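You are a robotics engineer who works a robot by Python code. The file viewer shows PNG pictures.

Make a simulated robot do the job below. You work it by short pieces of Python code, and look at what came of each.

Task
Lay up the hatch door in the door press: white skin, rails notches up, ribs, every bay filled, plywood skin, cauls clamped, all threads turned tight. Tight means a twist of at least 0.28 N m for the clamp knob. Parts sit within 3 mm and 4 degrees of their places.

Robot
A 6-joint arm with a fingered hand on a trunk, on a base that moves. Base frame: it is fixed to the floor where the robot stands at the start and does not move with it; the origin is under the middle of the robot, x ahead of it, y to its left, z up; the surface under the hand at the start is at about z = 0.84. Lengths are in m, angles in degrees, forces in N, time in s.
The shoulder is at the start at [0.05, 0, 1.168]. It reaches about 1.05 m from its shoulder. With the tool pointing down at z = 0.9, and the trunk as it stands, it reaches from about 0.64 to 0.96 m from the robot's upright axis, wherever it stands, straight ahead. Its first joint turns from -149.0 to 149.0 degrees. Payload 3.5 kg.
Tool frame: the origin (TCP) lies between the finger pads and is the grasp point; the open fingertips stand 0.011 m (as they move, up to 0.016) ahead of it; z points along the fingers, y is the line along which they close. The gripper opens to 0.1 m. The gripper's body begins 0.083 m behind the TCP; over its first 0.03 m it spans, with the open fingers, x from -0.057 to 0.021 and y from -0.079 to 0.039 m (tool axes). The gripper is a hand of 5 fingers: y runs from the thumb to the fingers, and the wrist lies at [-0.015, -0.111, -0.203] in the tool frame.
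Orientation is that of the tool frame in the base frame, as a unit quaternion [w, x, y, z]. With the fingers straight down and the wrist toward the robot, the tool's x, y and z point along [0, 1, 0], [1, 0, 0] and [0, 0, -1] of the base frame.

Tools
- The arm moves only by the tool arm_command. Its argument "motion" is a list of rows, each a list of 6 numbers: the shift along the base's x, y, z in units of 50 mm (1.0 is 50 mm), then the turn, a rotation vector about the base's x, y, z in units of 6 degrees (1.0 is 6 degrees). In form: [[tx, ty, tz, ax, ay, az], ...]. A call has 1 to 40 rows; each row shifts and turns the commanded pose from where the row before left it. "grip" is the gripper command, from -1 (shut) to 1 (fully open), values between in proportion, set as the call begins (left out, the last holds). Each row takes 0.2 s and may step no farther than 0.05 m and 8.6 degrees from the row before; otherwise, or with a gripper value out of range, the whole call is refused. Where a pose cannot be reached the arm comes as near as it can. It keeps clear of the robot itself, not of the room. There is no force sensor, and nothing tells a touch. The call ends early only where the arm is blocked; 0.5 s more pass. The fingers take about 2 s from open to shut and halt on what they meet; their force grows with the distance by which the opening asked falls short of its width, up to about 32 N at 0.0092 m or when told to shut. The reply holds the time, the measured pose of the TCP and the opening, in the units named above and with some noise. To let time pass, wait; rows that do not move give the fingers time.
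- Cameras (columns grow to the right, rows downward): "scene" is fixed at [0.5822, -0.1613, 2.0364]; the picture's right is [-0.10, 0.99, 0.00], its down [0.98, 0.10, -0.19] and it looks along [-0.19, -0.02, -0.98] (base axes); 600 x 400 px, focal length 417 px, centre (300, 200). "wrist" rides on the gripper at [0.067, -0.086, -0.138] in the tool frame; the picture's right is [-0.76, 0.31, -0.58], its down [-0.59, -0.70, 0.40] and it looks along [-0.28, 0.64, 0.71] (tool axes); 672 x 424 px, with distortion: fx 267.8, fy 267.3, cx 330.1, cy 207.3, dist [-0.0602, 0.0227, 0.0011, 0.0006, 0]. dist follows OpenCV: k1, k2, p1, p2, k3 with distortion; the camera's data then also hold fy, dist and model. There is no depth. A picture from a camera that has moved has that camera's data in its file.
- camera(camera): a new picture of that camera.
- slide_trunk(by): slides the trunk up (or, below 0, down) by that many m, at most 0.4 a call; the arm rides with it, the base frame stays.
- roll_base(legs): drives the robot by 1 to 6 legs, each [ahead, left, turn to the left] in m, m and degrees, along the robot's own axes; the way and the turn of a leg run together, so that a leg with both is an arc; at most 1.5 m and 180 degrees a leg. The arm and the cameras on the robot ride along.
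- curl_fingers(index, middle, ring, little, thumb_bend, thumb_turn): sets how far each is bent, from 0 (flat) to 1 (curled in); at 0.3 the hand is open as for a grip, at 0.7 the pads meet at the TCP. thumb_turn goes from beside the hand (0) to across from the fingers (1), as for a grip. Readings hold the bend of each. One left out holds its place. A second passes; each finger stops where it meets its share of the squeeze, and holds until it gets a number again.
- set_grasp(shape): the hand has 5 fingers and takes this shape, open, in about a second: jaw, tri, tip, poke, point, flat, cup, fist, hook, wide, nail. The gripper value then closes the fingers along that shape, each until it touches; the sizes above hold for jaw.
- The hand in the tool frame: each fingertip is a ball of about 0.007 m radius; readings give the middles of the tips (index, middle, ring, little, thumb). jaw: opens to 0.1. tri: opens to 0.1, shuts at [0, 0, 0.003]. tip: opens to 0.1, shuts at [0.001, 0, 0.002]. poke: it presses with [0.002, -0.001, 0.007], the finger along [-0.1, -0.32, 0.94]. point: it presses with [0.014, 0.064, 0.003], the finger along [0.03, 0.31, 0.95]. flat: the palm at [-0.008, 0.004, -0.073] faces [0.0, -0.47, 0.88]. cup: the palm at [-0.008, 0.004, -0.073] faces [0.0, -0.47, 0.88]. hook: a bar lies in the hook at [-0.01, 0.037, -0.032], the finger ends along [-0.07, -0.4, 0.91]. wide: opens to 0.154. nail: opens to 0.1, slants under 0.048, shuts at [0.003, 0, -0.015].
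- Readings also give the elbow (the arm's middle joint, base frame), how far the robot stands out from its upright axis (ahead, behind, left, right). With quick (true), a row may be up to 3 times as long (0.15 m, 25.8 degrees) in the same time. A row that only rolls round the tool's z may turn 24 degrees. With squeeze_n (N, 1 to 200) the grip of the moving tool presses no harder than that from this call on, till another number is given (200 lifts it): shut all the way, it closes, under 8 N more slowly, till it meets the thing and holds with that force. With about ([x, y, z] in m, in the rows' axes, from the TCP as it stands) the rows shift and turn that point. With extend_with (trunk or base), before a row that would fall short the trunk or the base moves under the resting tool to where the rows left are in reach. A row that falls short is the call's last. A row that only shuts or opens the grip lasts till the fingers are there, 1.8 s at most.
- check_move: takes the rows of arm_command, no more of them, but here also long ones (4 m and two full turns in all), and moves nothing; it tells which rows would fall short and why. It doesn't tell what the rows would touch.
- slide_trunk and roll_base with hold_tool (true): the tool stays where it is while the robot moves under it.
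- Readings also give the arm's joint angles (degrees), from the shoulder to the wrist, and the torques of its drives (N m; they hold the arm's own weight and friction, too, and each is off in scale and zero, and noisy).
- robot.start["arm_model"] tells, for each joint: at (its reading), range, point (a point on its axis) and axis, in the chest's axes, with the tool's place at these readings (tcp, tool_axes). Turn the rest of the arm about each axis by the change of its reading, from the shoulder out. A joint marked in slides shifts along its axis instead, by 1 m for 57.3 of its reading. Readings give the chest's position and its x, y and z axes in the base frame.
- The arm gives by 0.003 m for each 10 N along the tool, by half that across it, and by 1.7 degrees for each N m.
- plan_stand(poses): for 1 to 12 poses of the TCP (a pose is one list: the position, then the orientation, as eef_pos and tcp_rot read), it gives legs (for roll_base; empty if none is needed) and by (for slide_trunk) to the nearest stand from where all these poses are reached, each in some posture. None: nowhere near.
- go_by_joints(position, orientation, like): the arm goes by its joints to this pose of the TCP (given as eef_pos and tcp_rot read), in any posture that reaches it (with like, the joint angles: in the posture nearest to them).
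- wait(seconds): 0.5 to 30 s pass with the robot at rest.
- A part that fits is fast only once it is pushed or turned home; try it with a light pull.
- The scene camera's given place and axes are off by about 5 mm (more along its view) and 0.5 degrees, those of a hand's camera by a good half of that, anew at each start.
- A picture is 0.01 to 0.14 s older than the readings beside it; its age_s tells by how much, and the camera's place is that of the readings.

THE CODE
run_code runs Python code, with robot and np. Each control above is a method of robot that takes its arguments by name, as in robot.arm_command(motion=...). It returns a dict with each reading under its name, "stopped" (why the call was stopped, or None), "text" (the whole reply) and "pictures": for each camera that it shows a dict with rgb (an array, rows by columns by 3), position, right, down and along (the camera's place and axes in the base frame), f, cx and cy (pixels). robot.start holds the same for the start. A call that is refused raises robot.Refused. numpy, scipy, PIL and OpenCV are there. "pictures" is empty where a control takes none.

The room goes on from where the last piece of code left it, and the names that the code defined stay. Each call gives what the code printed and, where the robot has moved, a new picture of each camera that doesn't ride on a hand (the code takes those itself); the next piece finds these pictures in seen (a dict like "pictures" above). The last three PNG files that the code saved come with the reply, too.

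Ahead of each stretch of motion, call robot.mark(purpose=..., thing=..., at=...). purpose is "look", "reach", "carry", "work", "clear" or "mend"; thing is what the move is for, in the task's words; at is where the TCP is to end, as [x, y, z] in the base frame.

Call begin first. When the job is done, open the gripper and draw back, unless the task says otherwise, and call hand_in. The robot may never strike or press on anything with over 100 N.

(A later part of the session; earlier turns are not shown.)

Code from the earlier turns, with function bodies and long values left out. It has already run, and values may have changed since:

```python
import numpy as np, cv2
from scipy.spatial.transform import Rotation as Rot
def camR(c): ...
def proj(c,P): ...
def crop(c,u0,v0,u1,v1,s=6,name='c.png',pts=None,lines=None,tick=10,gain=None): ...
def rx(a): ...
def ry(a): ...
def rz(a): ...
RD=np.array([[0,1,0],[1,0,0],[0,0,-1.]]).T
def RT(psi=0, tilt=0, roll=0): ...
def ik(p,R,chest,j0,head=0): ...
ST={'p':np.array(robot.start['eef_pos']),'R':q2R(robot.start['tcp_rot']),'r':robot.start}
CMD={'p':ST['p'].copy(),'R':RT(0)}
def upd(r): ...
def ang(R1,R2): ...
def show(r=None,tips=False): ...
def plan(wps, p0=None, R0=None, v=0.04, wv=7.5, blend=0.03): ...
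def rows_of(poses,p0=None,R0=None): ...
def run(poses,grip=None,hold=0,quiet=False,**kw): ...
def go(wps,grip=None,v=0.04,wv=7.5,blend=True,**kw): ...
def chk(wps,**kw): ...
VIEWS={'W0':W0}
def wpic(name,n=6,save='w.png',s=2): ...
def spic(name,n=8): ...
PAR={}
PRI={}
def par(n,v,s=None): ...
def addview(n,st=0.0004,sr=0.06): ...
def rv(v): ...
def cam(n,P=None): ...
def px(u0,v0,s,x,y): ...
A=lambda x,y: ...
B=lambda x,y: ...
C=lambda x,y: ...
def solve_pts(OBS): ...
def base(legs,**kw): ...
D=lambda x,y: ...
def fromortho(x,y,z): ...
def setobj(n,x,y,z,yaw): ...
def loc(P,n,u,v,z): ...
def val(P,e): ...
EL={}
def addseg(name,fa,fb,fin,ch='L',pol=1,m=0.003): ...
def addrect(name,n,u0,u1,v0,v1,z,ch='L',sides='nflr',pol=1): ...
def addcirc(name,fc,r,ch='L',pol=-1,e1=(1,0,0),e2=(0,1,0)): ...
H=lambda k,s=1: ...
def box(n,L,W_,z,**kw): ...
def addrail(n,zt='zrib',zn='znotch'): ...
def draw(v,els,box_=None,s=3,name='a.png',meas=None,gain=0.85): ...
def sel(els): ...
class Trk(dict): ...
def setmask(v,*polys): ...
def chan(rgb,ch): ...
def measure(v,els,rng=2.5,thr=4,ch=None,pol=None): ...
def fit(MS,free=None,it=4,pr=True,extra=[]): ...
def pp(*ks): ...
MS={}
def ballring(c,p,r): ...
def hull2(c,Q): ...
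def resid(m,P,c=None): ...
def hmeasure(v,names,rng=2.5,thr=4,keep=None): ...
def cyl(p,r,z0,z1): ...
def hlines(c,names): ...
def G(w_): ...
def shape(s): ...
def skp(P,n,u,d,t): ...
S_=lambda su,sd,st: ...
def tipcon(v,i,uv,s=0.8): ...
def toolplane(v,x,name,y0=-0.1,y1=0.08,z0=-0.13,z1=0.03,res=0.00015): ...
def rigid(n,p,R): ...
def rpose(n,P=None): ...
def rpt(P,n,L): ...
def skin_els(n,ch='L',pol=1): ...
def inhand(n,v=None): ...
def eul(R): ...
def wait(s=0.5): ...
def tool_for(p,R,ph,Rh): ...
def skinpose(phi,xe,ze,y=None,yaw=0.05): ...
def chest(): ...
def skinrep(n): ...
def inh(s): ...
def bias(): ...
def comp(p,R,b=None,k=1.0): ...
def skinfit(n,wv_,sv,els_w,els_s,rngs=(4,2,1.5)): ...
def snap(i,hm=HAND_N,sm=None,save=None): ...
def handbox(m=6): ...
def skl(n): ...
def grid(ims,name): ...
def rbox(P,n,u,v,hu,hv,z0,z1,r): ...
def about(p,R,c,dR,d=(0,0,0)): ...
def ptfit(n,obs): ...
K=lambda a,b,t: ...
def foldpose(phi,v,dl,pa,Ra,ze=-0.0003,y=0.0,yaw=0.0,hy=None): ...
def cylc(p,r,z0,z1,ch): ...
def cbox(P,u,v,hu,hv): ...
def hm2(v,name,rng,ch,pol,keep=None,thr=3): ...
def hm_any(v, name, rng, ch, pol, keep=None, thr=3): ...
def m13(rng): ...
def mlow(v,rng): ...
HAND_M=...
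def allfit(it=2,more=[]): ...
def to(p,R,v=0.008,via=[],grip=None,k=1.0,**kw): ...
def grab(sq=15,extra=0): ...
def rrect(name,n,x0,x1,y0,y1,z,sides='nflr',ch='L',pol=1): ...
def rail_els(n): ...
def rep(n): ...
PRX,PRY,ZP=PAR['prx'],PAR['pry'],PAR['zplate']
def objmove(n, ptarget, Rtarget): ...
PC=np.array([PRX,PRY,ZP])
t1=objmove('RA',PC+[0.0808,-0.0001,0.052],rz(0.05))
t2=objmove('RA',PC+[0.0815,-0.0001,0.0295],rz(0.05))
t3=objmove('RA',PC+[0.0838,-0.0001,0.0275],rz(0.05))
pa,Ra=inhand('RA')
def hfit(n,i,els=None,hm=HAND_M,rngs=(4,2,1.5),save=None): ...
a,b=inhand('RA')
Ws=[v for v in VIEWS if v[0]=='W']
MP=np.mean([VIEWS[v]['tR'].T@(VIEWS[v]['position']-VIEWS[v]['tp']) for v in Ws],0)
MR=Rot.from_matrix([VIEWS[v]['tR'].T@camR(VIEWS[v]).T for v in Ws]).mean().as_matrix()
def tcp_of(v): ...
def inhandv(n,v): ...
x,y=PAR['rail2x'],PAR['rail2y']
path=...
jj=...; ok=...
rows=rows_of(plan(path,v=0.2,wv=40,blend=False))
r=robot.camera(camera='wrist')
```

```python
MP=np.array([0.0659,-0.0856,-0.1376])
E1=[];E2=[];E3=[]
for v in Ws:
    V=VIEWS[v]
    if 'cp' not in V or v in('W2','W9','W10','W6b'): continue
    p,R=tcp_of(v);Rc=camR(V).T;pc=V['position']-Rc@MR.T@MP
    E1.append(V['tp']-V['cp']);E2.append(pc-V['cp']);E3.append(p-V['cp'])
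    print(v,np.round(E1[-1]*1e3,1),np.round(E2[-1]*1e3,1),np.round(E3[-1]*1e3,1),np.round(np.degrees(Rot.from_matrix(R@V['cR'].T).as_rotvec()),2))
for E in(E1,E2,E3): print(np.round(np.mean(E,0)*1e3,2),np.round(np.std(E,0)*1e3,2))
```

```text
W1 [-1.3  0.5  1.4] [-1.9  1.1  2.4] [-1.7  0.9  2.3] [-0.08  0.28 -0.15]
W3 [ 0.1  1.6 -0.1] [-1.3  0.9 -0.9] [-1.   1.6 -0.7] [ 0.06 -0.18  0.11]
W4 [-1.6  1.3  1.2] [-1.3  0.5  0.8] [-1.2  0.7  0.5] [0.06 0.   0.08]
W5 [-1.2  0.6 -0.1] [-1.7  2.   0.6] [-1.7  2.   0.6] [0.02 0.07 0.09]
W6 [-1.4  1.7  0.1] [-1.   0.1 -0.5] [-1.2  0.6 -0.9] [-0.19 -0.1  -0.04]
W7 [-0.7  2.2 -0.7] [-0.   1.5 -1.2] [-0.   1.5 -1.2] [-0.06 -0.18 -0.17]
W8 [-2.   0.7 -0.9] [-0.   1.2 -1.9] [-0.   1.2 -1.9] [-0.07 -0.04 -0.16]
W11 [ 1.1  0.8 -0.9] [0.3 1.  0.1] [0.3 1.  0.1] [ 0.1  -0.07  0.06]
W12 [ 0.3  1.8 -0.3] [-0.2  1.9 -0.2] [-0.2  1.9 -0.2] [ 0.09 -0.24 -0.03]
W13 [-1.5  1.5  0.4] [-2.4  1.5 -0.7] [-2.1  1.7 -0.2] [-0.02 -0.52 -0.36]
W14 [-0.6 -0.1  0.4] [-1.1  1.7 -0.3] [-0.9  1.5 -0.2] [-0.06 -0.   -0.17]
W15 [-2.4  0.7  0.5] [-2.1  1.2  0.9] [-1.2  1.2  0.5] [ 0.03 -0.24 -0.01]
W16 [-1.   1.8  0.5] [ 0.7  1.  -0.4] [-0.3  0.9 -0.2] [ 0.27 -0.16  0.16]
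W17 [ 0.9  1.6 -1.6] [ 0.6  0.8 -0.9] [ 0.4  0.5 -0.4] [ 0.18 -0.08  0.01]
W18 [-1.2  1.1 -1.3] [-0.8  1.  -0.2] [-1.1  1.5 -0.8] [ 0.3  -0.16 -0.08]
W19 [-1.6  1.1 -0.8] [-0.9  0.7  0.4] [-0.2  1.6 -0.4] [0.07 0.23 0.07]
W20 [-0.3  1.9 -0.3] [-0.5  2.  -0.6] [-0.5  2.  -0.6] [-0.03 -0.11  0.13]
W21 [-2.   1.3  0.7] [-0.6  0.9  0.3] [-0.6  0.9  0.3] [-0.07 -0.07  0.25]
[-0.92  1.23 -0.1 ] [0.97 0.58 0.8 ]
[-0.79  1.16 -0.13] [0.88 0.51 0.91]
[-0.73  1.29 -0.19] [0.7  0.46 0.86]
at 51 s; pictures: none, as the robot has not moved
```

```python
BIAS={'p':np.array([-0.0007,0.0013,-0.0003]),'R':np.radians([0.08,-0.08,0.03])}
def cmdfor(p,R): return np.array(p,float)-BIAS['p'],rv(-BIAS['R'])@R
def learn(v,k=0.4):
    p,R=tcp_of(v);e=0.75*(p-CMD['p'])+0.25*(ST['p']-CMD['p']);BIAS['p']=(1-k)*BIAS['p']+k*e
    BIAS['R']=(1-k)*BIAS['R']+k*Rot.from_matrix(R@CMD['R'].T).as_rotvec();print('err',np.round(e*1e3,1),'bias',np.round(BIAS['p']*1e3,1),np.round(np.degrees(BIAS['R']),2))
def mv(wps,**kw): return go([cmdfor(w_[0],w_[1])+tuple(w_[2:]) for w_ in wps],**kw)
def release(w_):
    r=robot.arm_command(motion=[[0.]*6],grip=G(w_));upd(r);print('t',r['time_s'],'w',r['gripper_width'])
robot.mark(purpose='clear',thing='rail',at=[0.532,-0.109,0.93])
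release(0.033)
x,y=PAR['rail2x'],PAR['rail2y']
robot.mark(purpose='reach',thing='rail',at=[x,y,0.86])
mv([((0.5325,-0.109,0.905),RT(0),0.015),((0.56,-0.115,0.935),RT(0,1),0.03),((0.65,-0.14,0.93),RT(0,3),0.035),((x,y,0.893),RT(0,3),0.02)])
snap(22,hm=HAND_M,sm=handbox())
for rng in(3,1.5): fit(measure('W22',['rail2'],rng),['W22*'])
pp('W22*');learn('W22');draw('W22',['rail2'],None,2,'w.png')
setmask('S22',*handbox(),[(300,150),(420,150),(330,300),(280,300)])
rigid('RA',PC+[0.0833,0,0.028],np.eye(3))
for rng in(2,1.5): fit(measure('S22',['RA'],rng),['RA_p0','RA_p1','RA_q2'])
rep('RA')
```

```text
t 52.1 w 0.0341
t 54.3 p [0.6782, -0.1487, 0.8937] err mm [-2.6  0.3  0.4] deg [ 0.41  0.16 -0.12] w 0.0349 stop None
  j [38.7, 84.4, 0.0, 17.3, 29.3, -55.1, -49.3] tq [2.06, 24.95, 0.03, -1.2, 1.09, 0.81, -0.07] base [-0.1008, 0.322, 0.2] chest z 1.1675
n 394 med|r| 0.155 out 0.015
n 392 med|r| 0.165 out 0.01
W22_t0 0.8±0.2; W22_r0 0.06°±0.02; W22_t1 -0.4±0.1; W22_r1 0.00°±0.05; W22_t2 -0.6±0.1; W22_r2 0.10°±0.02
err [-1.2  0.5 -0.4] bias [-0.9  1.  -0.3] [ 0.19 -0.01  0.03]
n 45 med|r| 0.243 out 0.0
n 46 med|r| 0.289 out 0.0
RA rel press [84.1 -0.9 28. ] rpy [ 0.    0.   -0.08] | in hand [  38.9 -144.     1.6] [-0.32  2.75  0.07]
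at 54 s; pictures: scene, w.png
```

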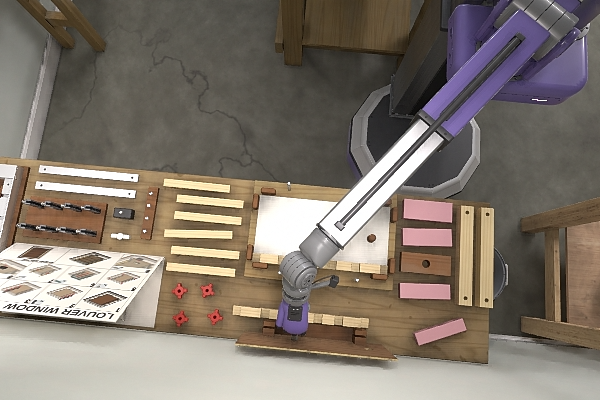

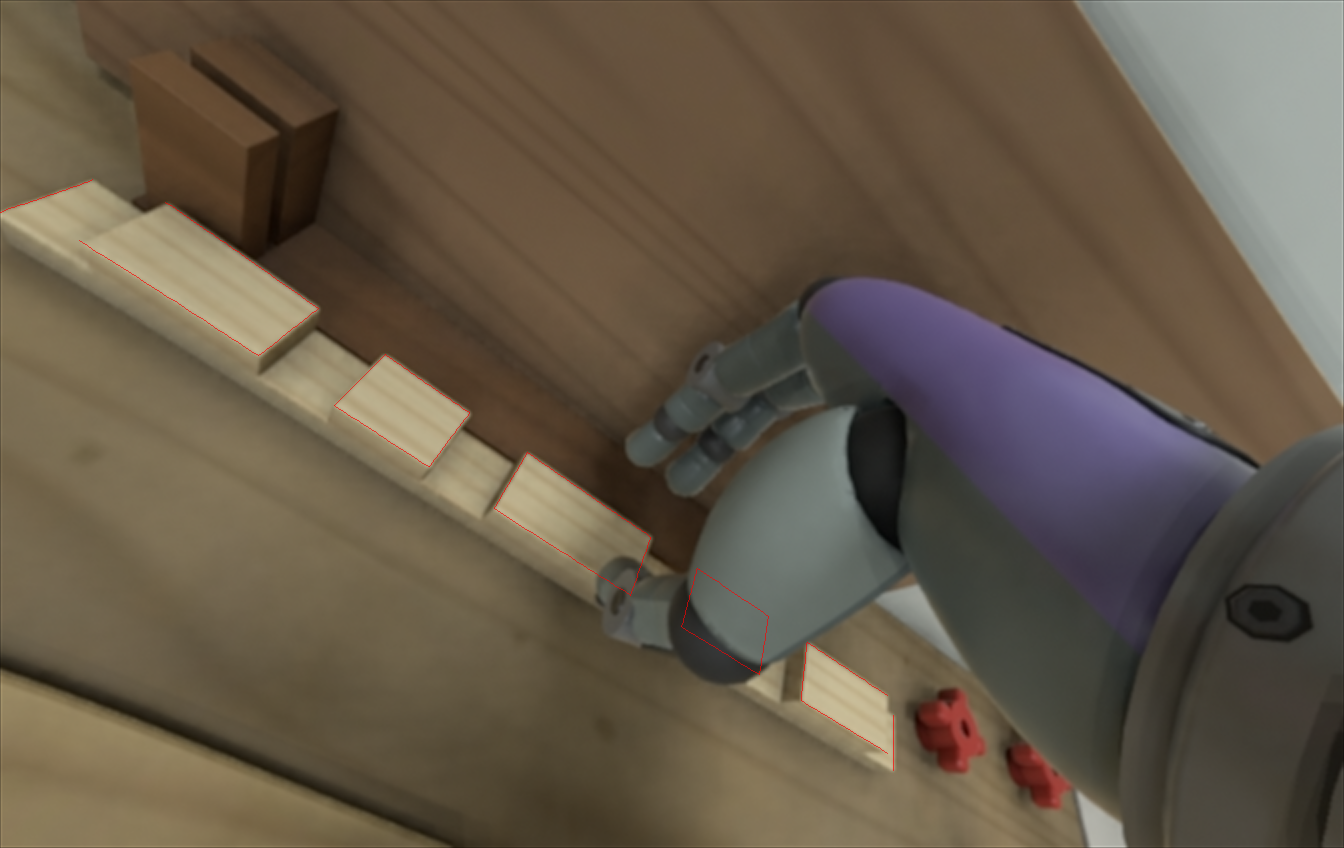

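```python
mv([((x+0.0002,y,0.859),RT(0,3),0.012)])
grab(15)
wpic('W23',save=None);addview('W23');setmask('W23',HAND_M)
rigid('RB',(x,y,PAR['zrib']),rz(180))
for rng in(4,2): fit(measure('W23',['RB'],rng),['RB_*'])
rep('RB');pa,Ra=inhandv('RB','W23')
Ra0=RD.T@ry(1.5)@rz(180)   # expected once it hangs free
tp,tR=tool_for(PC+[-0.0805,0,0.036+0.024+0.004],np.eye(3),pa,Ra0);print(tp,eul(tR@RT(-180).T))
robot.mark(purpose='carry',thing='rail',at=[float(a) for a in tp])
mv([((x-0.002,y,0.88),RT(0,3),0.012),((x-0.008,y,0.94),RT(0,2),0.03),((0.645,-0.14,0.985),RT(0),0.03),((0.55,-0.12,0.985),RT(-35)),((0.48,-0.11,0.982),RT(-90)),((0.45,-0.11,0.972),RT(-150)),((0.41,-0.109,0.935),RT(-172),0.02),(tp,tR,0.015)],wv=8,hold=1)
show(tips=True);snap(24,hm=HAND_M,sm=handbox(),save='w.png')
```

```text
t 55.3 p [0.6798, -0.1478, 0.8598] err mm [-1.4  0.9  0.5] deg [-0.05  0.16  0.02] w 0.0344 stop None
  j [38.5, 82.0, 0.0, 17.4, 30.0, -52.6, -50.8] tq [1.93, 25.26, 0.11, -0.52, 1.32, 1.24, -0.03] base [-0.1008, 0.322, 0.2] chest z 1.1675
t 56.9 p [0.6803, -0.1482, 0.8595] err mm [-0.9  0.5  0.2] deg [-0.05  0.16  0.02] w 0.0172 stop None
  j [38.5, 82.0, 0.0, 17.5, 29.9, -52.6, -50.7] tq [2.2, 25.65, 0.04, -2.74, 0.92, 0.59, 0.01] base [-0.1008, 0.322, 0.2] chest z 1.1675
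  tips [[0.0077, 0.0148, 0.0042], [-0.0093, 0.0154, 0.004], [-0.0226, -0.0183, -0.0466], [-0.0307, -0.0173, -0.0576], [0.0002, -0.0191, 0.0031]] bend [0.63, 0.63, 0.97, 1.0, 0.61, 1.0]
n 403 med|r| 0.137 out 0.015
n 407 med|r| 0.132 out 0.015
RB rel press [228.5 -39.6   6.6] rpy [3.0000e-02 3.1000e-01 1.7974e+02] | in hand [ 0.1 -1.  -4.5] [ -0.2   -2.53 179.74]
[ 0.36892975 -0.10821379  0.91830048] [-0.   1.5 -0. ]
t 63.7 p [0.369, -0.1084, 0.9189] err mm [-0.8  0.8  0.3] deg [-0.29 -0.21  0.36] w 0.017 stop None
  j [37.7, 85.9, 0.0, 11.2, -25.4, -115.3, 137.1] tq [2.3, 20.53, -0.07, -1.38, -0.69, -0.94, -0.06] base [-0.1008, 0.322, 0.2] chest z 1.1675
t 63.7 p [0.369, -0.1084, 0.9189] err mm [-0.8  0.8  0.3] deg [-0.29 -0.21  0.36] w 0.017 stop None
  j [37.7, 85.9, 0.0, 11.2, -25.4, -115.3, 137.1] tq [2.3, 20.53, -0.07, -1.38, -0.69, -0.94, -0.06] base [-0.1008, 0.322, 0.2] chest z 1.1675
  tips [[0.0077, 0.0148, 0.0042], [-0.0093, 0.0154, 0.004], [-0.0221, -0.0188, -0.0552], [-0.0322, -0.0167, -0.0614], [0.0002, -0.0191, 0.0031]] bend [0.62, 0.63, 1.0, 1.0, 0.62, 1.0]
at 64 s; pictures: scene, w.png
```

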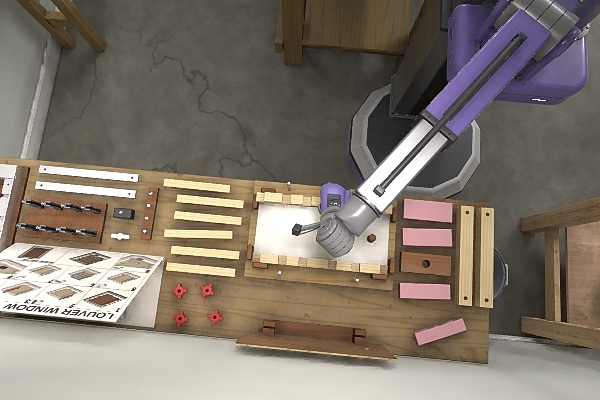

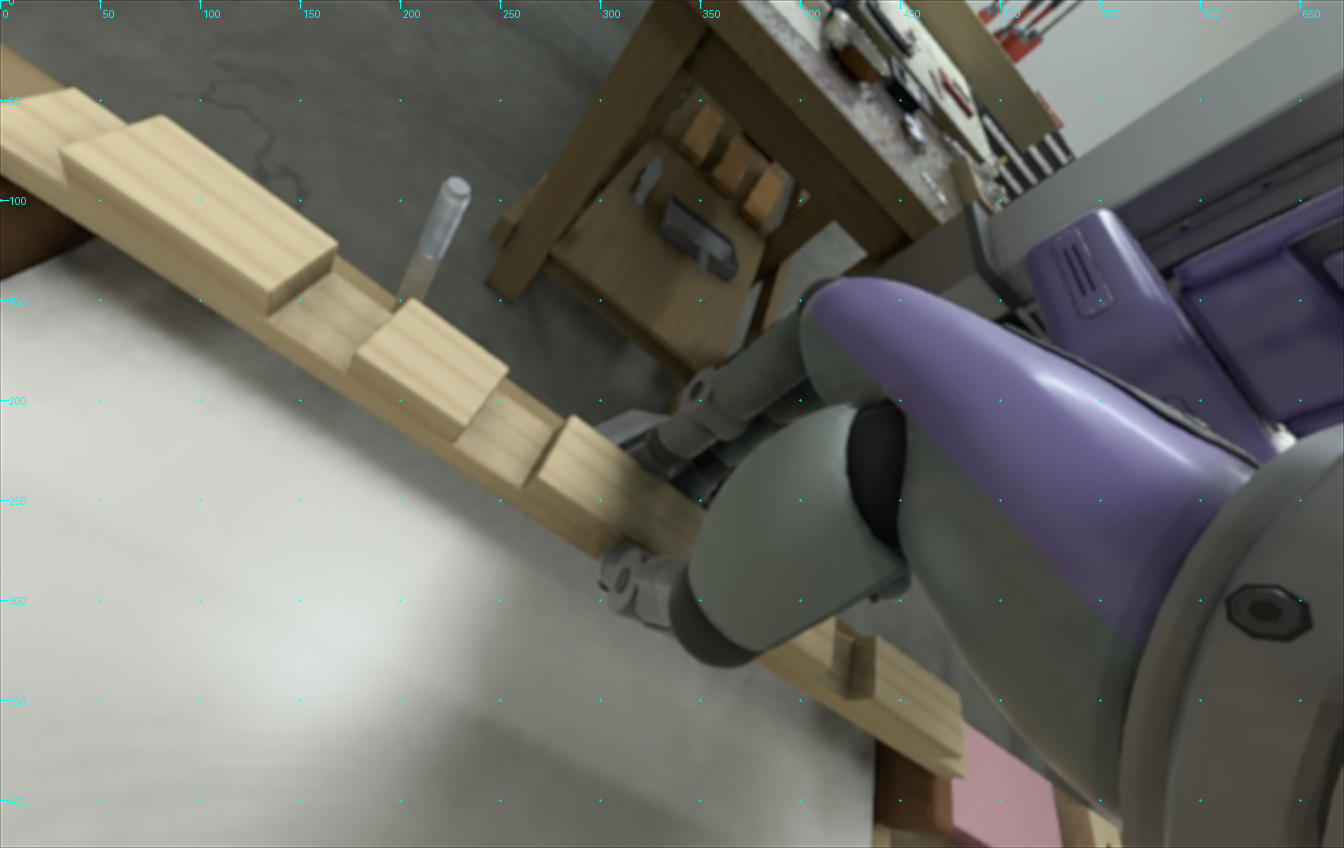

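```python
rigid('RB',ST['p']+ST['R']@pa,ST['R']@Ra)
for rng in(4,2,1.5): fit(measure('W24',['RB'],rng),['RB_*'])
rep('RB')
def st24(rng): return hm2('W24','studnr',rng,'L',1,keep=lambda a,n:a[:,1]<128)+hm2('W24','studnr',rng,'Y',1,keep=lambda a,n:(a[:,1]>132)&(a[:,1]<146))*0+hm2('W24','gSnl',rng,'P',-1,keep=lambda a,n:(a[:,1]>392)&(n[:,0]>0.5))+measure('W24',['f1.r'],rng,ch='P')*0+measure('W24',['f1.l'],rng,ch='P')+measure('W24',['ws.Tl'],rng,ch='b')*0
for rng in(3,2):
    m24=measure('W24',['RB'],1.5)+st24(rng)+measure('S24',['RB'],2)
    allfit(more=m24)
pp('wt*','wr*','W24*','pr*','zplate');print([(m['e'],len(m['r']),np.round(np.median(m['r']),2)) for m in m24])
PRX,PRY,ZP=PAR['prx'],PAR['pry'],PAR['zplate'];PC=np.array([PRX,PRY,ZP]);rep('RB')
c=cam('W24');crop(c,0,0,560,424,s=3,name='a.png',gain=0.7,tick=0,lines=hlines(c,['studnr','gSnl'])+[EL[e]['f'](PAR,np.array([0,1.])) for e in sel(['RB','f1.l'])])
draw('S24',['RB'],(235,170,410,225),8,'b.png')
```

```text
n 328 med|r| 0.156 out 0.003
n 395 med|r| 0.158 out 0.003
n 393 med|r| 0.148 out 0.0
RB rel press [-79.8  -2.   63.8] rpy [ 0.24 -1.15  0.1 ] | in hand [ 2.1 -1.7 -2.3] [  0.72  -2.45 179.76]
n 8595 med|r| 0.128 out 0.015
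n 8593 med|r| 0.126 out 0.015
wt0 1.0±0.3; wt1 3.0±0.2; wt2 4.5±0.3
wr0 -0.23°±0.03; wr1 0.11°±0.03; wr2 0.09°±0.02
W24_t0 -0.3±0.3; W24_r0 -0.11°±0.04; W24_t1 -0.1±0.4; W24_r1 0.01°±0.06; W24_t2 -0.1±0.3; W24_r2 -0.06°±0.05
prx 450.7±0.2; pry -108.1±0.2; pra 0.01°±0.03
zplate 857.4±0.3
[('RB.b0.n', 40, np.float64(-0.14)), ('RB.b0.f', 40, np.float64(0.07)), ('RB.b0.l', 25, np.float64(-0.34)), ('RB.b1.n', 36, np.float64(-0.04)), ('RB.b1.f', 40, np.float64(-0.03)), ('RB.b1.l', 21, np.float64(-0.04)), ('RB.b1.r', 23, np.float64(0.27)), ('RB.b2.n', 14, np.float64(0.06)), ('RB.b2.f', 21, np.float64(-0.33)), ('RB.b2.r', 20, np.float64(-0.23)), ('RB.b3.f', 6, np.float64(0.71)), ('RB.b3.l', 7, np.float64(-0.04)), ('RB.b4.n', 31, np.float64(0.46)), ('RB.b4.f', 32, np.float64(0.06)), ('RB.b4.r', 18, np.float64(0.06)), ('RB.e0.r', 19, np.float64(-0.03)), ('studnr', 14, np.float64(0.28)), ('gSnl', 10, np.float64(0.14)), ('f1.l', 16, np.float64(-0.14)), ('RB.b0.n', 9, np.float64(-0.02)), ('RB.b0.f', 9, np.float64(0.03)), ('RB.b0.l', 3, np.float64(0.99)), ('RB.b1.n', 5, np.float64(-0.12)), ('RB.b1.f', 5, np.float64(-0.07)), ('RB.b1.l', 3, np.float64(0.59)), ('RB.b1.r', 3, np.float64(-0.48)), ('RB.b2.n', 2, np.float64(0.23)), ('RB.b2.f', 2, np.float64(-0.22)), ('RB.b2.r', 3, np.float64(-0.08)), ('RB.b4.f', 4, np.float64(0.49)), ('RB.e0.r', 3, np.float64(-0.88)), ('RB.e1.l', 3, np.float64(0.77))]
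RB rel press [-80.4  -2.9  63.7] rpy [ 0.1  -1.15  0.04] | in hand [ 2.6 -1.2 -2.2] [  0.59  -2.45 179.7 ]
at 64 s; pictures: a.png, b.png
```

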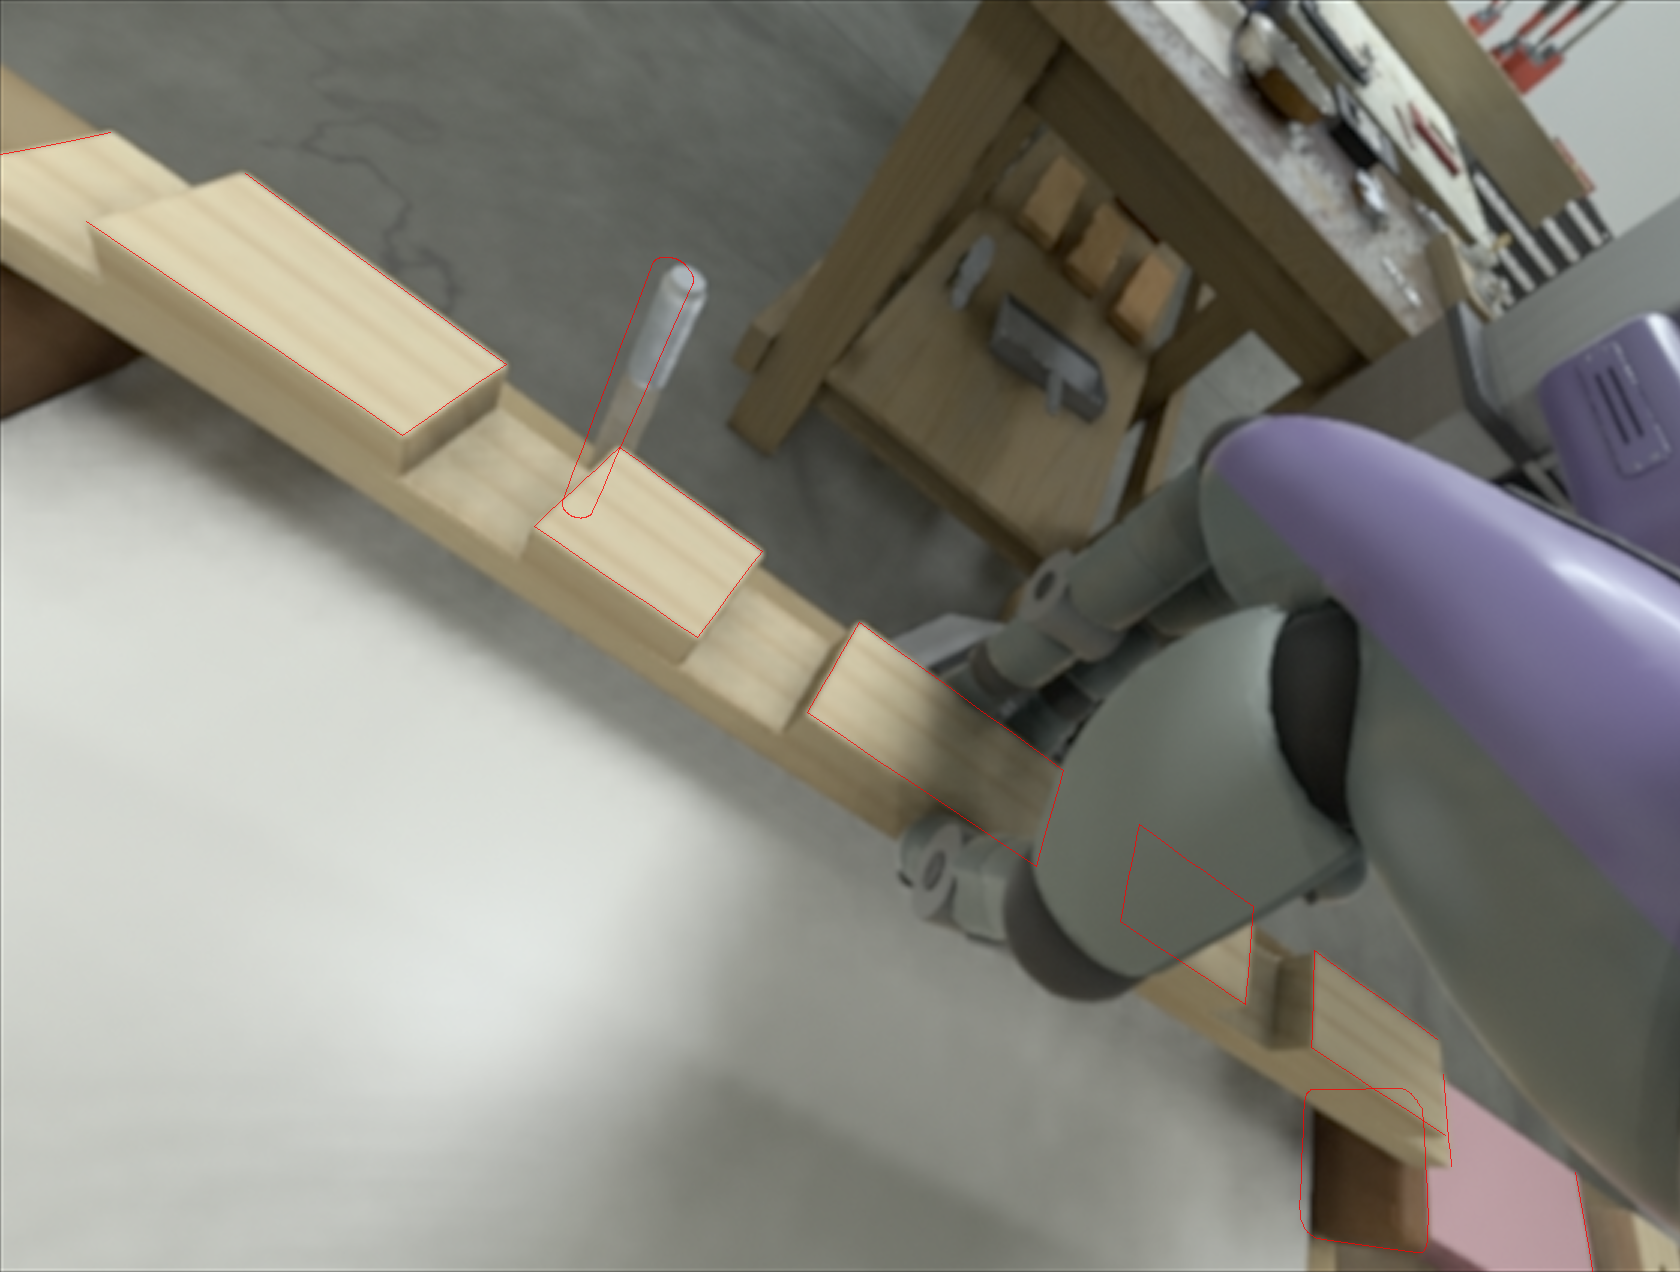

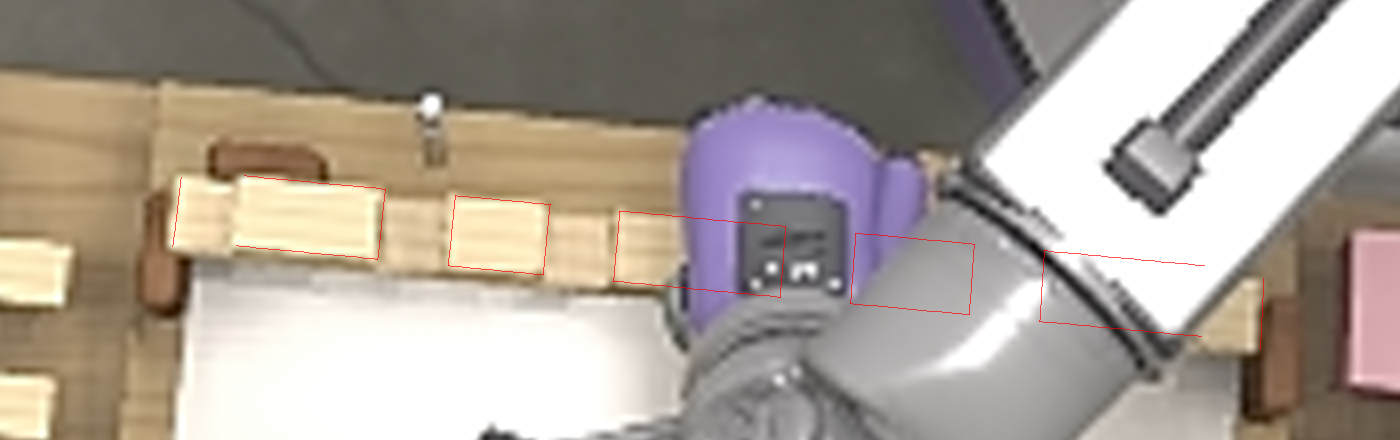

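```python
PAR['W24_t1']=-0.0023;PAR['W24_t0']=0;PAR['W24_r0']=PAR['W24_r2']=0;PAR['RB_p1']-=0.002
def st24(rng): return hm2('W24','studnr',rng,'L',1,keep=lambda a,n:a[:,1]<128)+hm2('W24','gSnl',rng,'P',-1,keep=lambda a,n:(a[:,1]>392)&(n[:,0]>0.5))+measure('W24',['f1.l'],rng,ch='P')
m24=measure('W24',['RB'],2.5)+st24(3)+measure('S24',['RB.b0','RB.b1','RB.b2.r','RB.e0','RB.e1'],2)
o=dict(PRI);addview('W24',0.003,0.1);PAR['W24_t1']=-0.0023
for rng in(3,2):
    m24=measure('W24',['RB'],2)+st24(rng)+measure('S24',['RB.b0','RB.b1','RB.b2.r','RB.e0','RB.e1'],2);fit(m24,['RB_*','W24*'])
pp('W24*');rep('RB');print([(m['e'],len(m['r']),np.round(np.median(m['r']),2)) for m in m24])
PRI.update(o);allfit(3,more=m24)
pp('wt*','wr*','W24*','pr*','zplate')
PRX,PRY,ZP=PAR['prx'],PAR['pry'],PAR['zplate'];PC=np.array([PRX,PRY,ZP]);rep('RB');print([(m['e'],len(m['r']),np.round(np.median(m['r']),2)) for m in m24])
print(inhandv('RB','W24')[0],tcp_of('W24')[0]-CMD['p'])
c=cam('W24');crop(c,0,0,560,424,s=3,name='a.png',gain=0.7,tick=0,lines=hlines(c,['studnr','gSnl'])+[EL[e]['f'](PAR,np.array([0,1.])) for e in sel(['RB','f1.l'])])
draw('S24',['RB'],(235,170,410,225),8,'b.png')
```

```text
n 499 med|r| 0.152 out 0.004
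n 499 med|r| 0.166 out 0.012
W24_t0 -0.1±0.3; W24_r0 -0.10°±0.04; W24_t1 -2.1±0.2; W24_r1 -0.09°±0.09; W24_t2 1.2±0.2; W24_r2 0.15°±0.08
RB rel press [-80.1  -5.1  64.8] rpy [ 0.11 -1.15  0.25] | in hand [ 4.8 -1.5 -3.3] [  0.59  -2.45 179.91]
[('RB.b0.n', 40, np.float64(-0.02)), ('RB.b0.f', 40, np.float64(0.08)), ('RB.b0.l', 25, np.float64(-0.24)), ('RB.b1.n', 36, np.float64(-0.02)), ('RB.b1.f', 40, np.float64(-0.07)), ('RB.b1.l', 21, np.float64(0.05)), ('RB.b1.r', 23, np.float64(0.17)), ('RB.b2.n', 14, np.float64(0.13)), ('RB.b2.f', 21, np.float64(-0.32)), ('RB.b2.r', 20, np.float64(-0.33)), ('RB.b3.f', 6, np.float64(0.77)), ('RB.b3.l', 7, np.float64(0.0)), ('RB.b4.n', 31, np.float64(0.49)), ('RB.b4.f', 32, np.float64(0.17)), ('RB.b4.r', 18, np.float64(0.01)), ('RB.e0.r', 19, np.float64(-0.08)), ('RB.e1.l', 2, np.float64(-0.74)), ('studnr', 33, np.float64(-0.28)), ('gSnl', 10, np.float64(0.18)), ('f1.l', 15, np.float64(-0.13)), ('RB.b0.n', 9, np.float64(-0.33)), ('RB.b0.f', 9, np.float64(0.15)), ('RB.b0.l', 3, np.float64(0.04)), ('RB.b1.n', 5, np.float64(-0.13)), ('RB.b1.f', 5, np.float64(-0.05)), ('RB.b1.l', 3, np.float64(-0.25)), ('RB.b1.r', 3, np.float64(0.37)), ('RB.b2.r', 3, np.float64(0.77)), ('RB.e0.r', 3, np.float64(0.07)), ('RB.e1.l', 3, np.float64(0.05))]
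n 8605 med|r| 0.125 out 0.014
wt0 0.2±0.3; wt1 2.5±0.2; wt2 4.2±0.3
wr0 -0.24°±0.03; wr1 0.12°±0.03; wr2 0.08°±0.02
W24_t0 -0.3±0.3; W24_r0 -0.06°±0.04; W24_t1 -0.4±0.4; W24_r1 0.02°±0.06; W24_t2 0.0±0.2; W24_r2 -0.01°±0.06
prx 450.4±0.2; pry -107.3±0.2; pra 0.00°±0.03
zplate 857.4±0.3
RB rel press [-80.1  -4.8  63.9] rpy [ 0.18 -1.09  0.08] | in hand [ 3.7 -1.3 -2.4] [  0.67  -2.39 179.74]
[('RB.b0.n', 40, np.float64(-0.04)), ('RB.b0.f', 40, np.float64(0.09)), ('RB.b0.l', 25, np.float64(-0.27)), ('RB.b1.n', 36, np.float64(-0.03)), ('RB.b1.f', 40, np.float64(-0.06)), ('RB.b1.l', 21, np.float64(0.02)), ('RB.b1.r', 23, np.float64(0.23)), ('RB.b2.n', 14, np.float64(0.13)), ('RB.b2.f', 21, np.float64(-0.32)), ('RB.b2.r', 20, np.float64(-0.28)), ('RB.b3.f', 6, np.float64(0.77)), ('RB.b3.l', 7, np.float64(0.01)), ('RB.b4.n', 31, np.float64(0.5)), ('RB.b4.f', 32, np.float64(0.17)), ('RB.b4.r', 18, np.float64(0.02)), ('RB.e0.r', 19, np.float64(-0.06)), ('RB.e1.l', 2, np.float64(-0.73)), ('studnr', 33, np.float64(-0.11)), ('gSnl', 10, np.float64(0.91)), ('f1.l', 15, np.float64(0.01)), ('RB.b0.n', 9, np.float64(-0.21)), ('RB.b0.f', 9, np.float64(0.05)), ('RB.b0.l', 3, np.float64(0.24)), ('RB.b1.n', 5, np.float64(-0.1)), ('RB.b1.f', 5, np.float64(-0.09)), ('RB.b1.l', 3, np.float64(-0.07)), ('RB.b1.r', 3, np.float64(0.18)), ('RB.b2.r', 3, np.float64(0.58)), ('RB.e0.r', 3, np.float64(-0.13)), ('RB.e1.l', 3, np.float64(0.18))]
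[ 0.00136135 -0.00075557 -0.0029055 ] [-0.0003167  -0.00155    -0.00024676]
at 64 s; pictures: a.png, b.png
```

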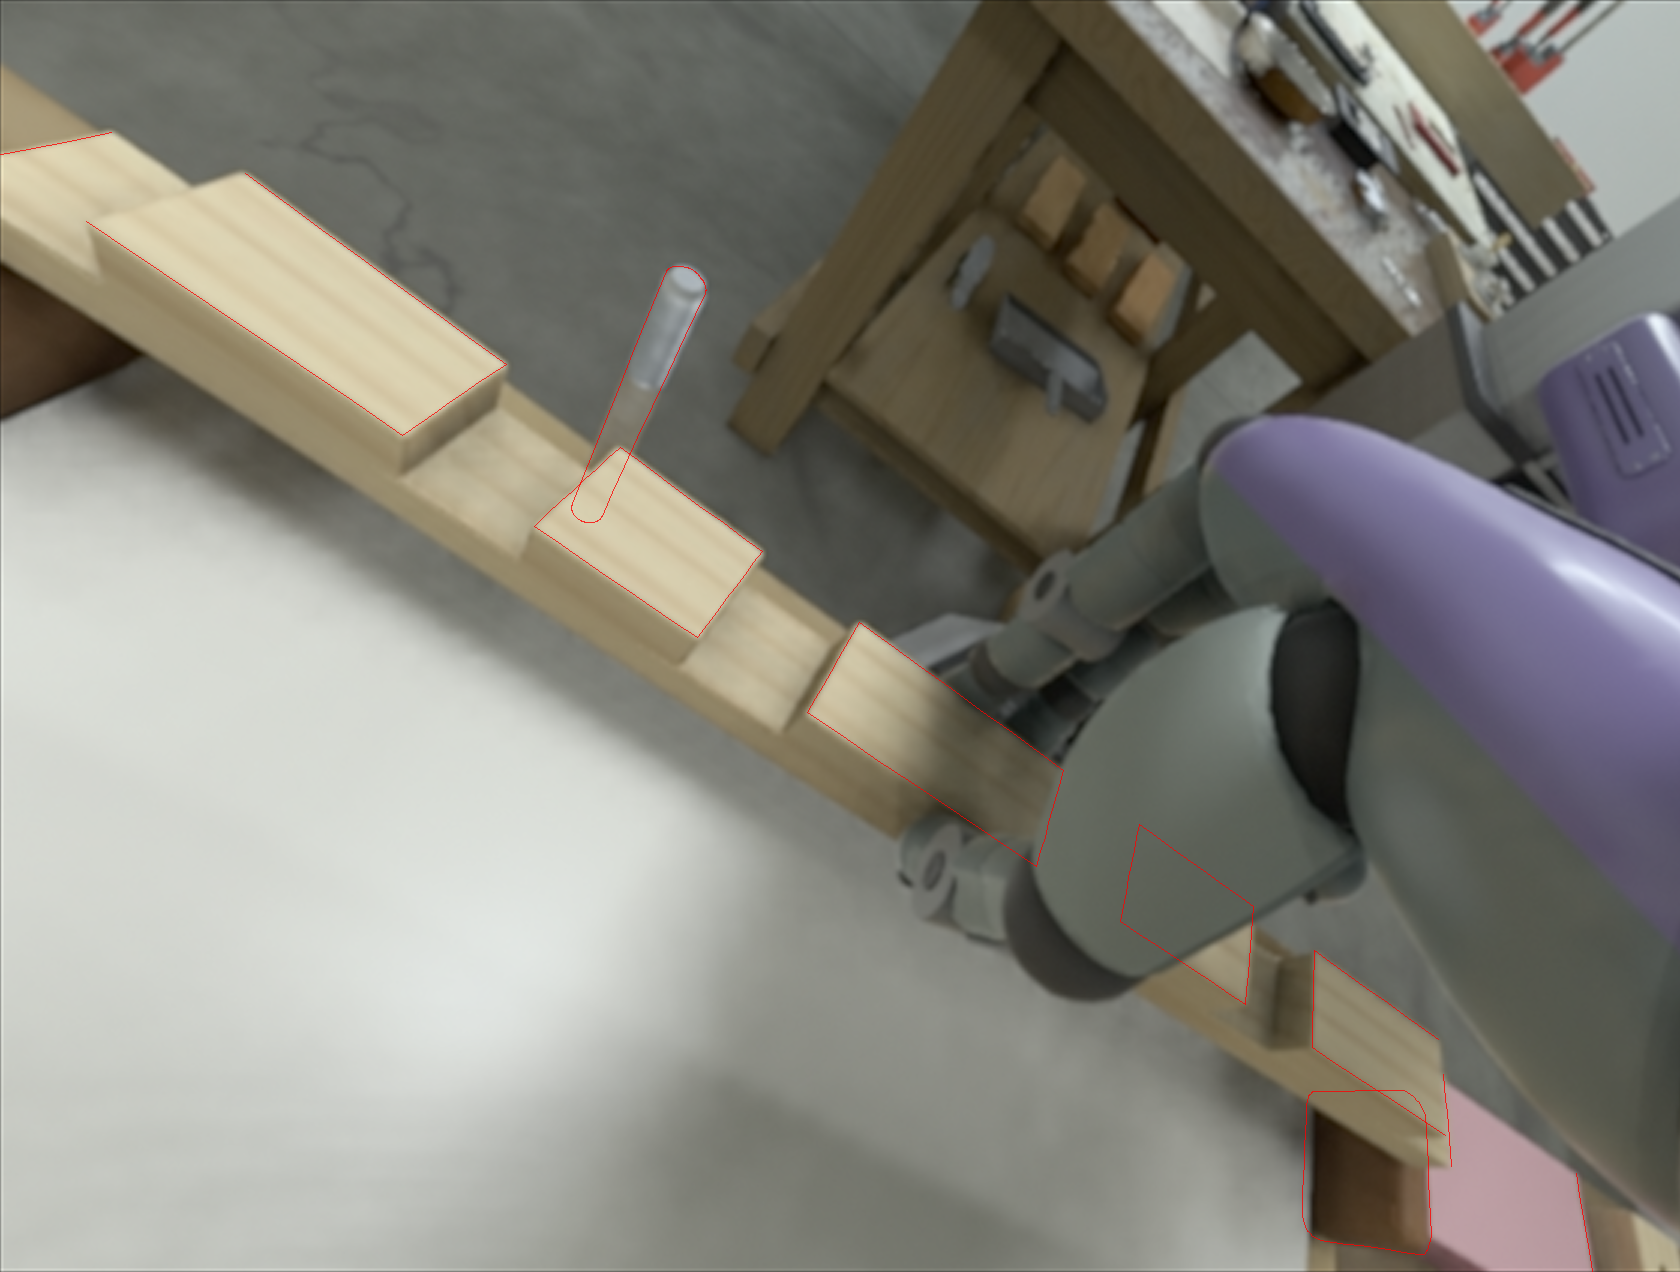

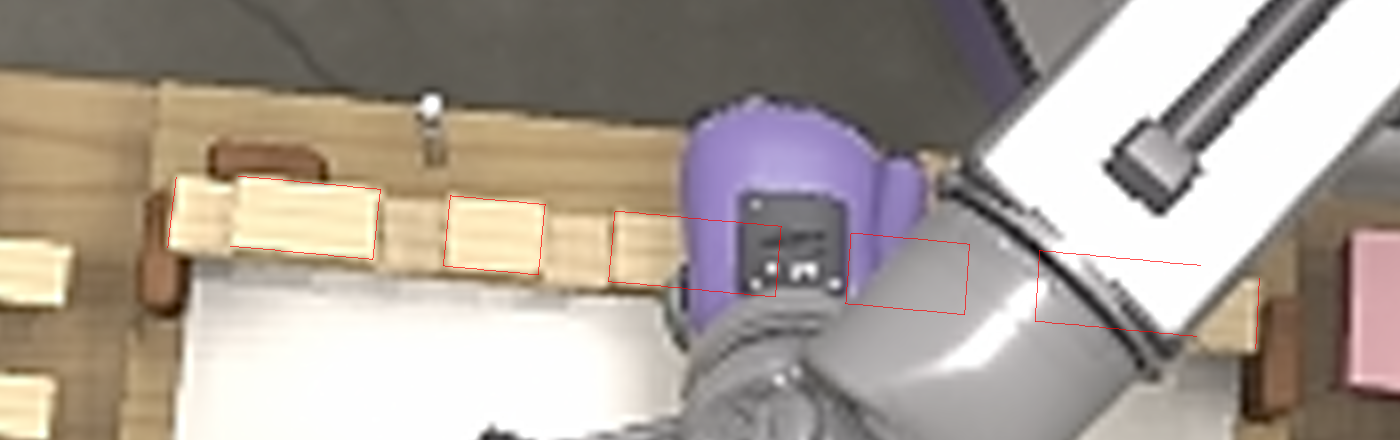

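```python
MS['W24']=[m for m in m24 if m['e'] in('studnr','f1.l')]
pa,Ra=inhandv('RB','W24')
def hfit(n,i,els=None,hm=HAND_M,rngs=(3,2,1.5),static=None,sels=None,save=None,sp=0.001):
    v='W%s'%i;wpic(v,save=None);addview(v,sp,0.1);setmask(v,hm,[(420,270),(470,270),(470,310),(420,310)])
    if sels: spic('S%s'%i);setmask('S%s'%i,*handbox())
    tp,tR=tcp_of(v);rigid(n,tp+tR@pa,tR@Ra)
    for rng in rngs:
        m=measure(v,els or [n],rng)+(static(v,rng+1) if static else [])+(measure('S%s'%i,sels,min(rng,2)) if sels else [])
        fit(m,[n+'_*',v+'_*'],pr=rng==rngs[-1])
    p,R=rpose(n);a,b=inhandv(n,v)
    print(n,'rel press',np.round((p-PC)*1000,1),'rpy',eul(R),'| in hand',np.round(a*1000,1),'turn',np.round(np.degrees(Rot.from_matrix(b@Ra.T).as_rotvec()),2),'view',np.round([PAR[v+'_t%d'%k]*1e3 for k in range(3)],1))
    if save: draw(v,els or [n],None,2,save)
    return m
t0=objmove('RB',PC+[-0.0803,0.0001,0.0625],ry(-1.1))
t1=objmove('RB',PC+[-0.0803,0.0001,0.058],ry(-0.8))
robot.mark(purpose='carry',thing='rail',at=[float(a) for a in t1[0]])
go([t0+(0.003,),t1+(0.003,)],hold=1)
stn=lambda v,rng:hm2(v,'studnr',rng,'L',1,keep=lambda a,n:a[:,1]<proj(cam(v),loc(PAR,'pr',PAR['studUr'],-PAR['studV'],0.92))[0,1])+measure(v,['f1.l'],rng,ch='P')
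SE=['RB.b0','RB.b1','RB.b2.r','RB.e0','RB.e1']
m=hfit('RB',25,static=stn,sels=SE)
draw('S25',['RB'],(235,170,410,225),8,'b.png')
```

```text
t 65.5 p [0.3698, -0.1033, 0.9148] err mm [0.2 1.  2.1] deg [-0.6  -0.34  0.04] w 0.017 stop None
  j [37.3, 85.5, 0.0, 11.1, -25.2, -115.0, 138.4] tq [2.02, 21.03, 0.11, -1.19, -0.64, -0.97, -0.04] base [-0.1008, 0.322, 0.2] chest z 1.1675
n 484 med|r| 0.129 out 0.004
RB rel press [-79.3  -0.1  58.7] rpy [-0.31 -1.15 -0.45] | in hand [ 1.3 -0.7 -2.9] turn [ 0.07  0.   -0.01] view [-0.9 -2.5 -2.1]
at 66 s; pictures: scene, b.png
```

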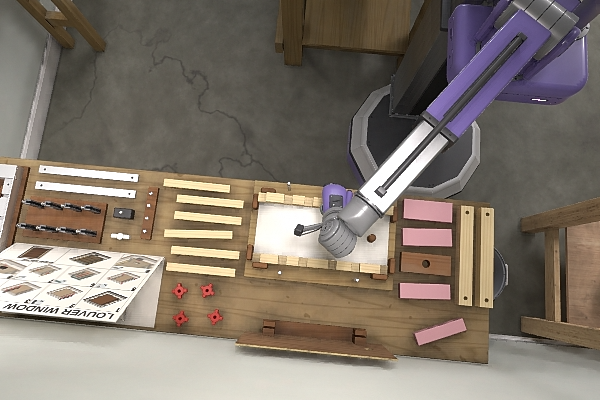

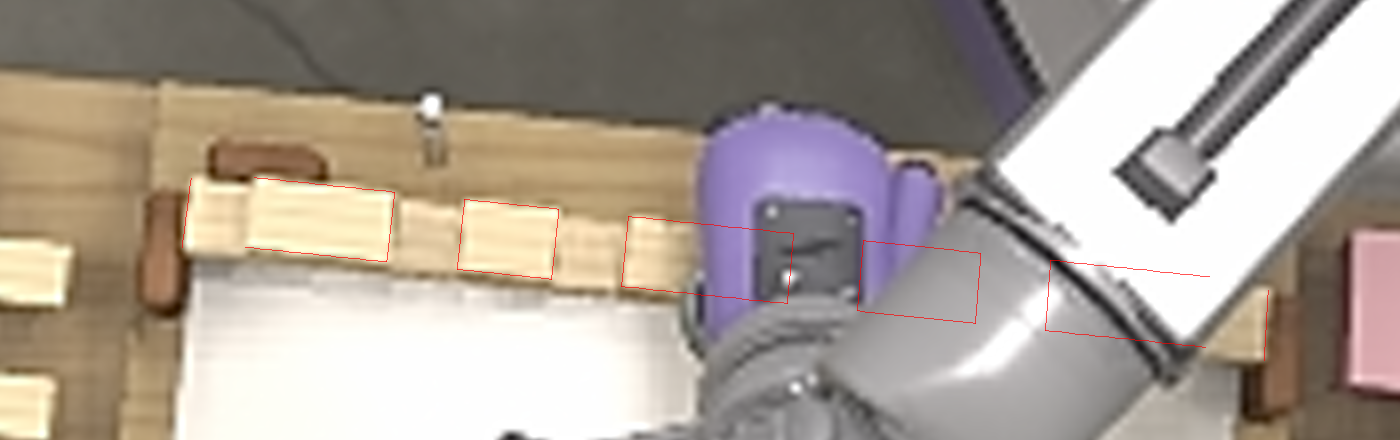

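```python
t1=objmove('RB',PC+[-0.0805,0.0,0.050],rx(-0.15)@ry(-0.8)@rz(-0.2))
t2=objmove('RB',PC+[-0.0815,0.0,0.0295],rx(-0.15)@ry(-0.3)@rz(-0.2));t3=objmove('RB',PC+[-0.0838,0.0,0.0272],rx(-0.15)@ry(-0.2)@rz(-0.2))
robot.mark(purpose='carry',thing='rail',at=[float(a) for a in t3[0]])
go([t1+(0.003,),t2+(0.006,),t3+(0.002,)],hold=1)
m=hfit('RB',26,static=stn,sels=SE,save='w.png')
draw('S26',['RB'],(235,170,410,225),8,'b.png')
```

```text
t 67.4 p [0.3649, -0.1023, 0.8839] err mm [-0.2  1.9  2.7] deg [-0.36  0.25 -0.21] w 0.0169 stop None
  j [37.3, 82.7, 0.0, 11.4, -25.5, -114.0, 139.1] tq [2.11, 18.84, 0.0, -3.74, -0.51, -1.53, -0.09] base [-0.1008, 0.322, 0.2] chest z 1.1675
n 474 med|r| 0.140 out 0.002
RB rel press [-83.3   0.3  29.5] rpy [ 0.77 -0.53  0.02] | in hand [ 1.8 -0.3 -2.9] turn [ 1.02 -0.56 -0.49] view [ 0.  -1.3 -1.4]
at 67 s; pictures: scene, w.png, b.png
```

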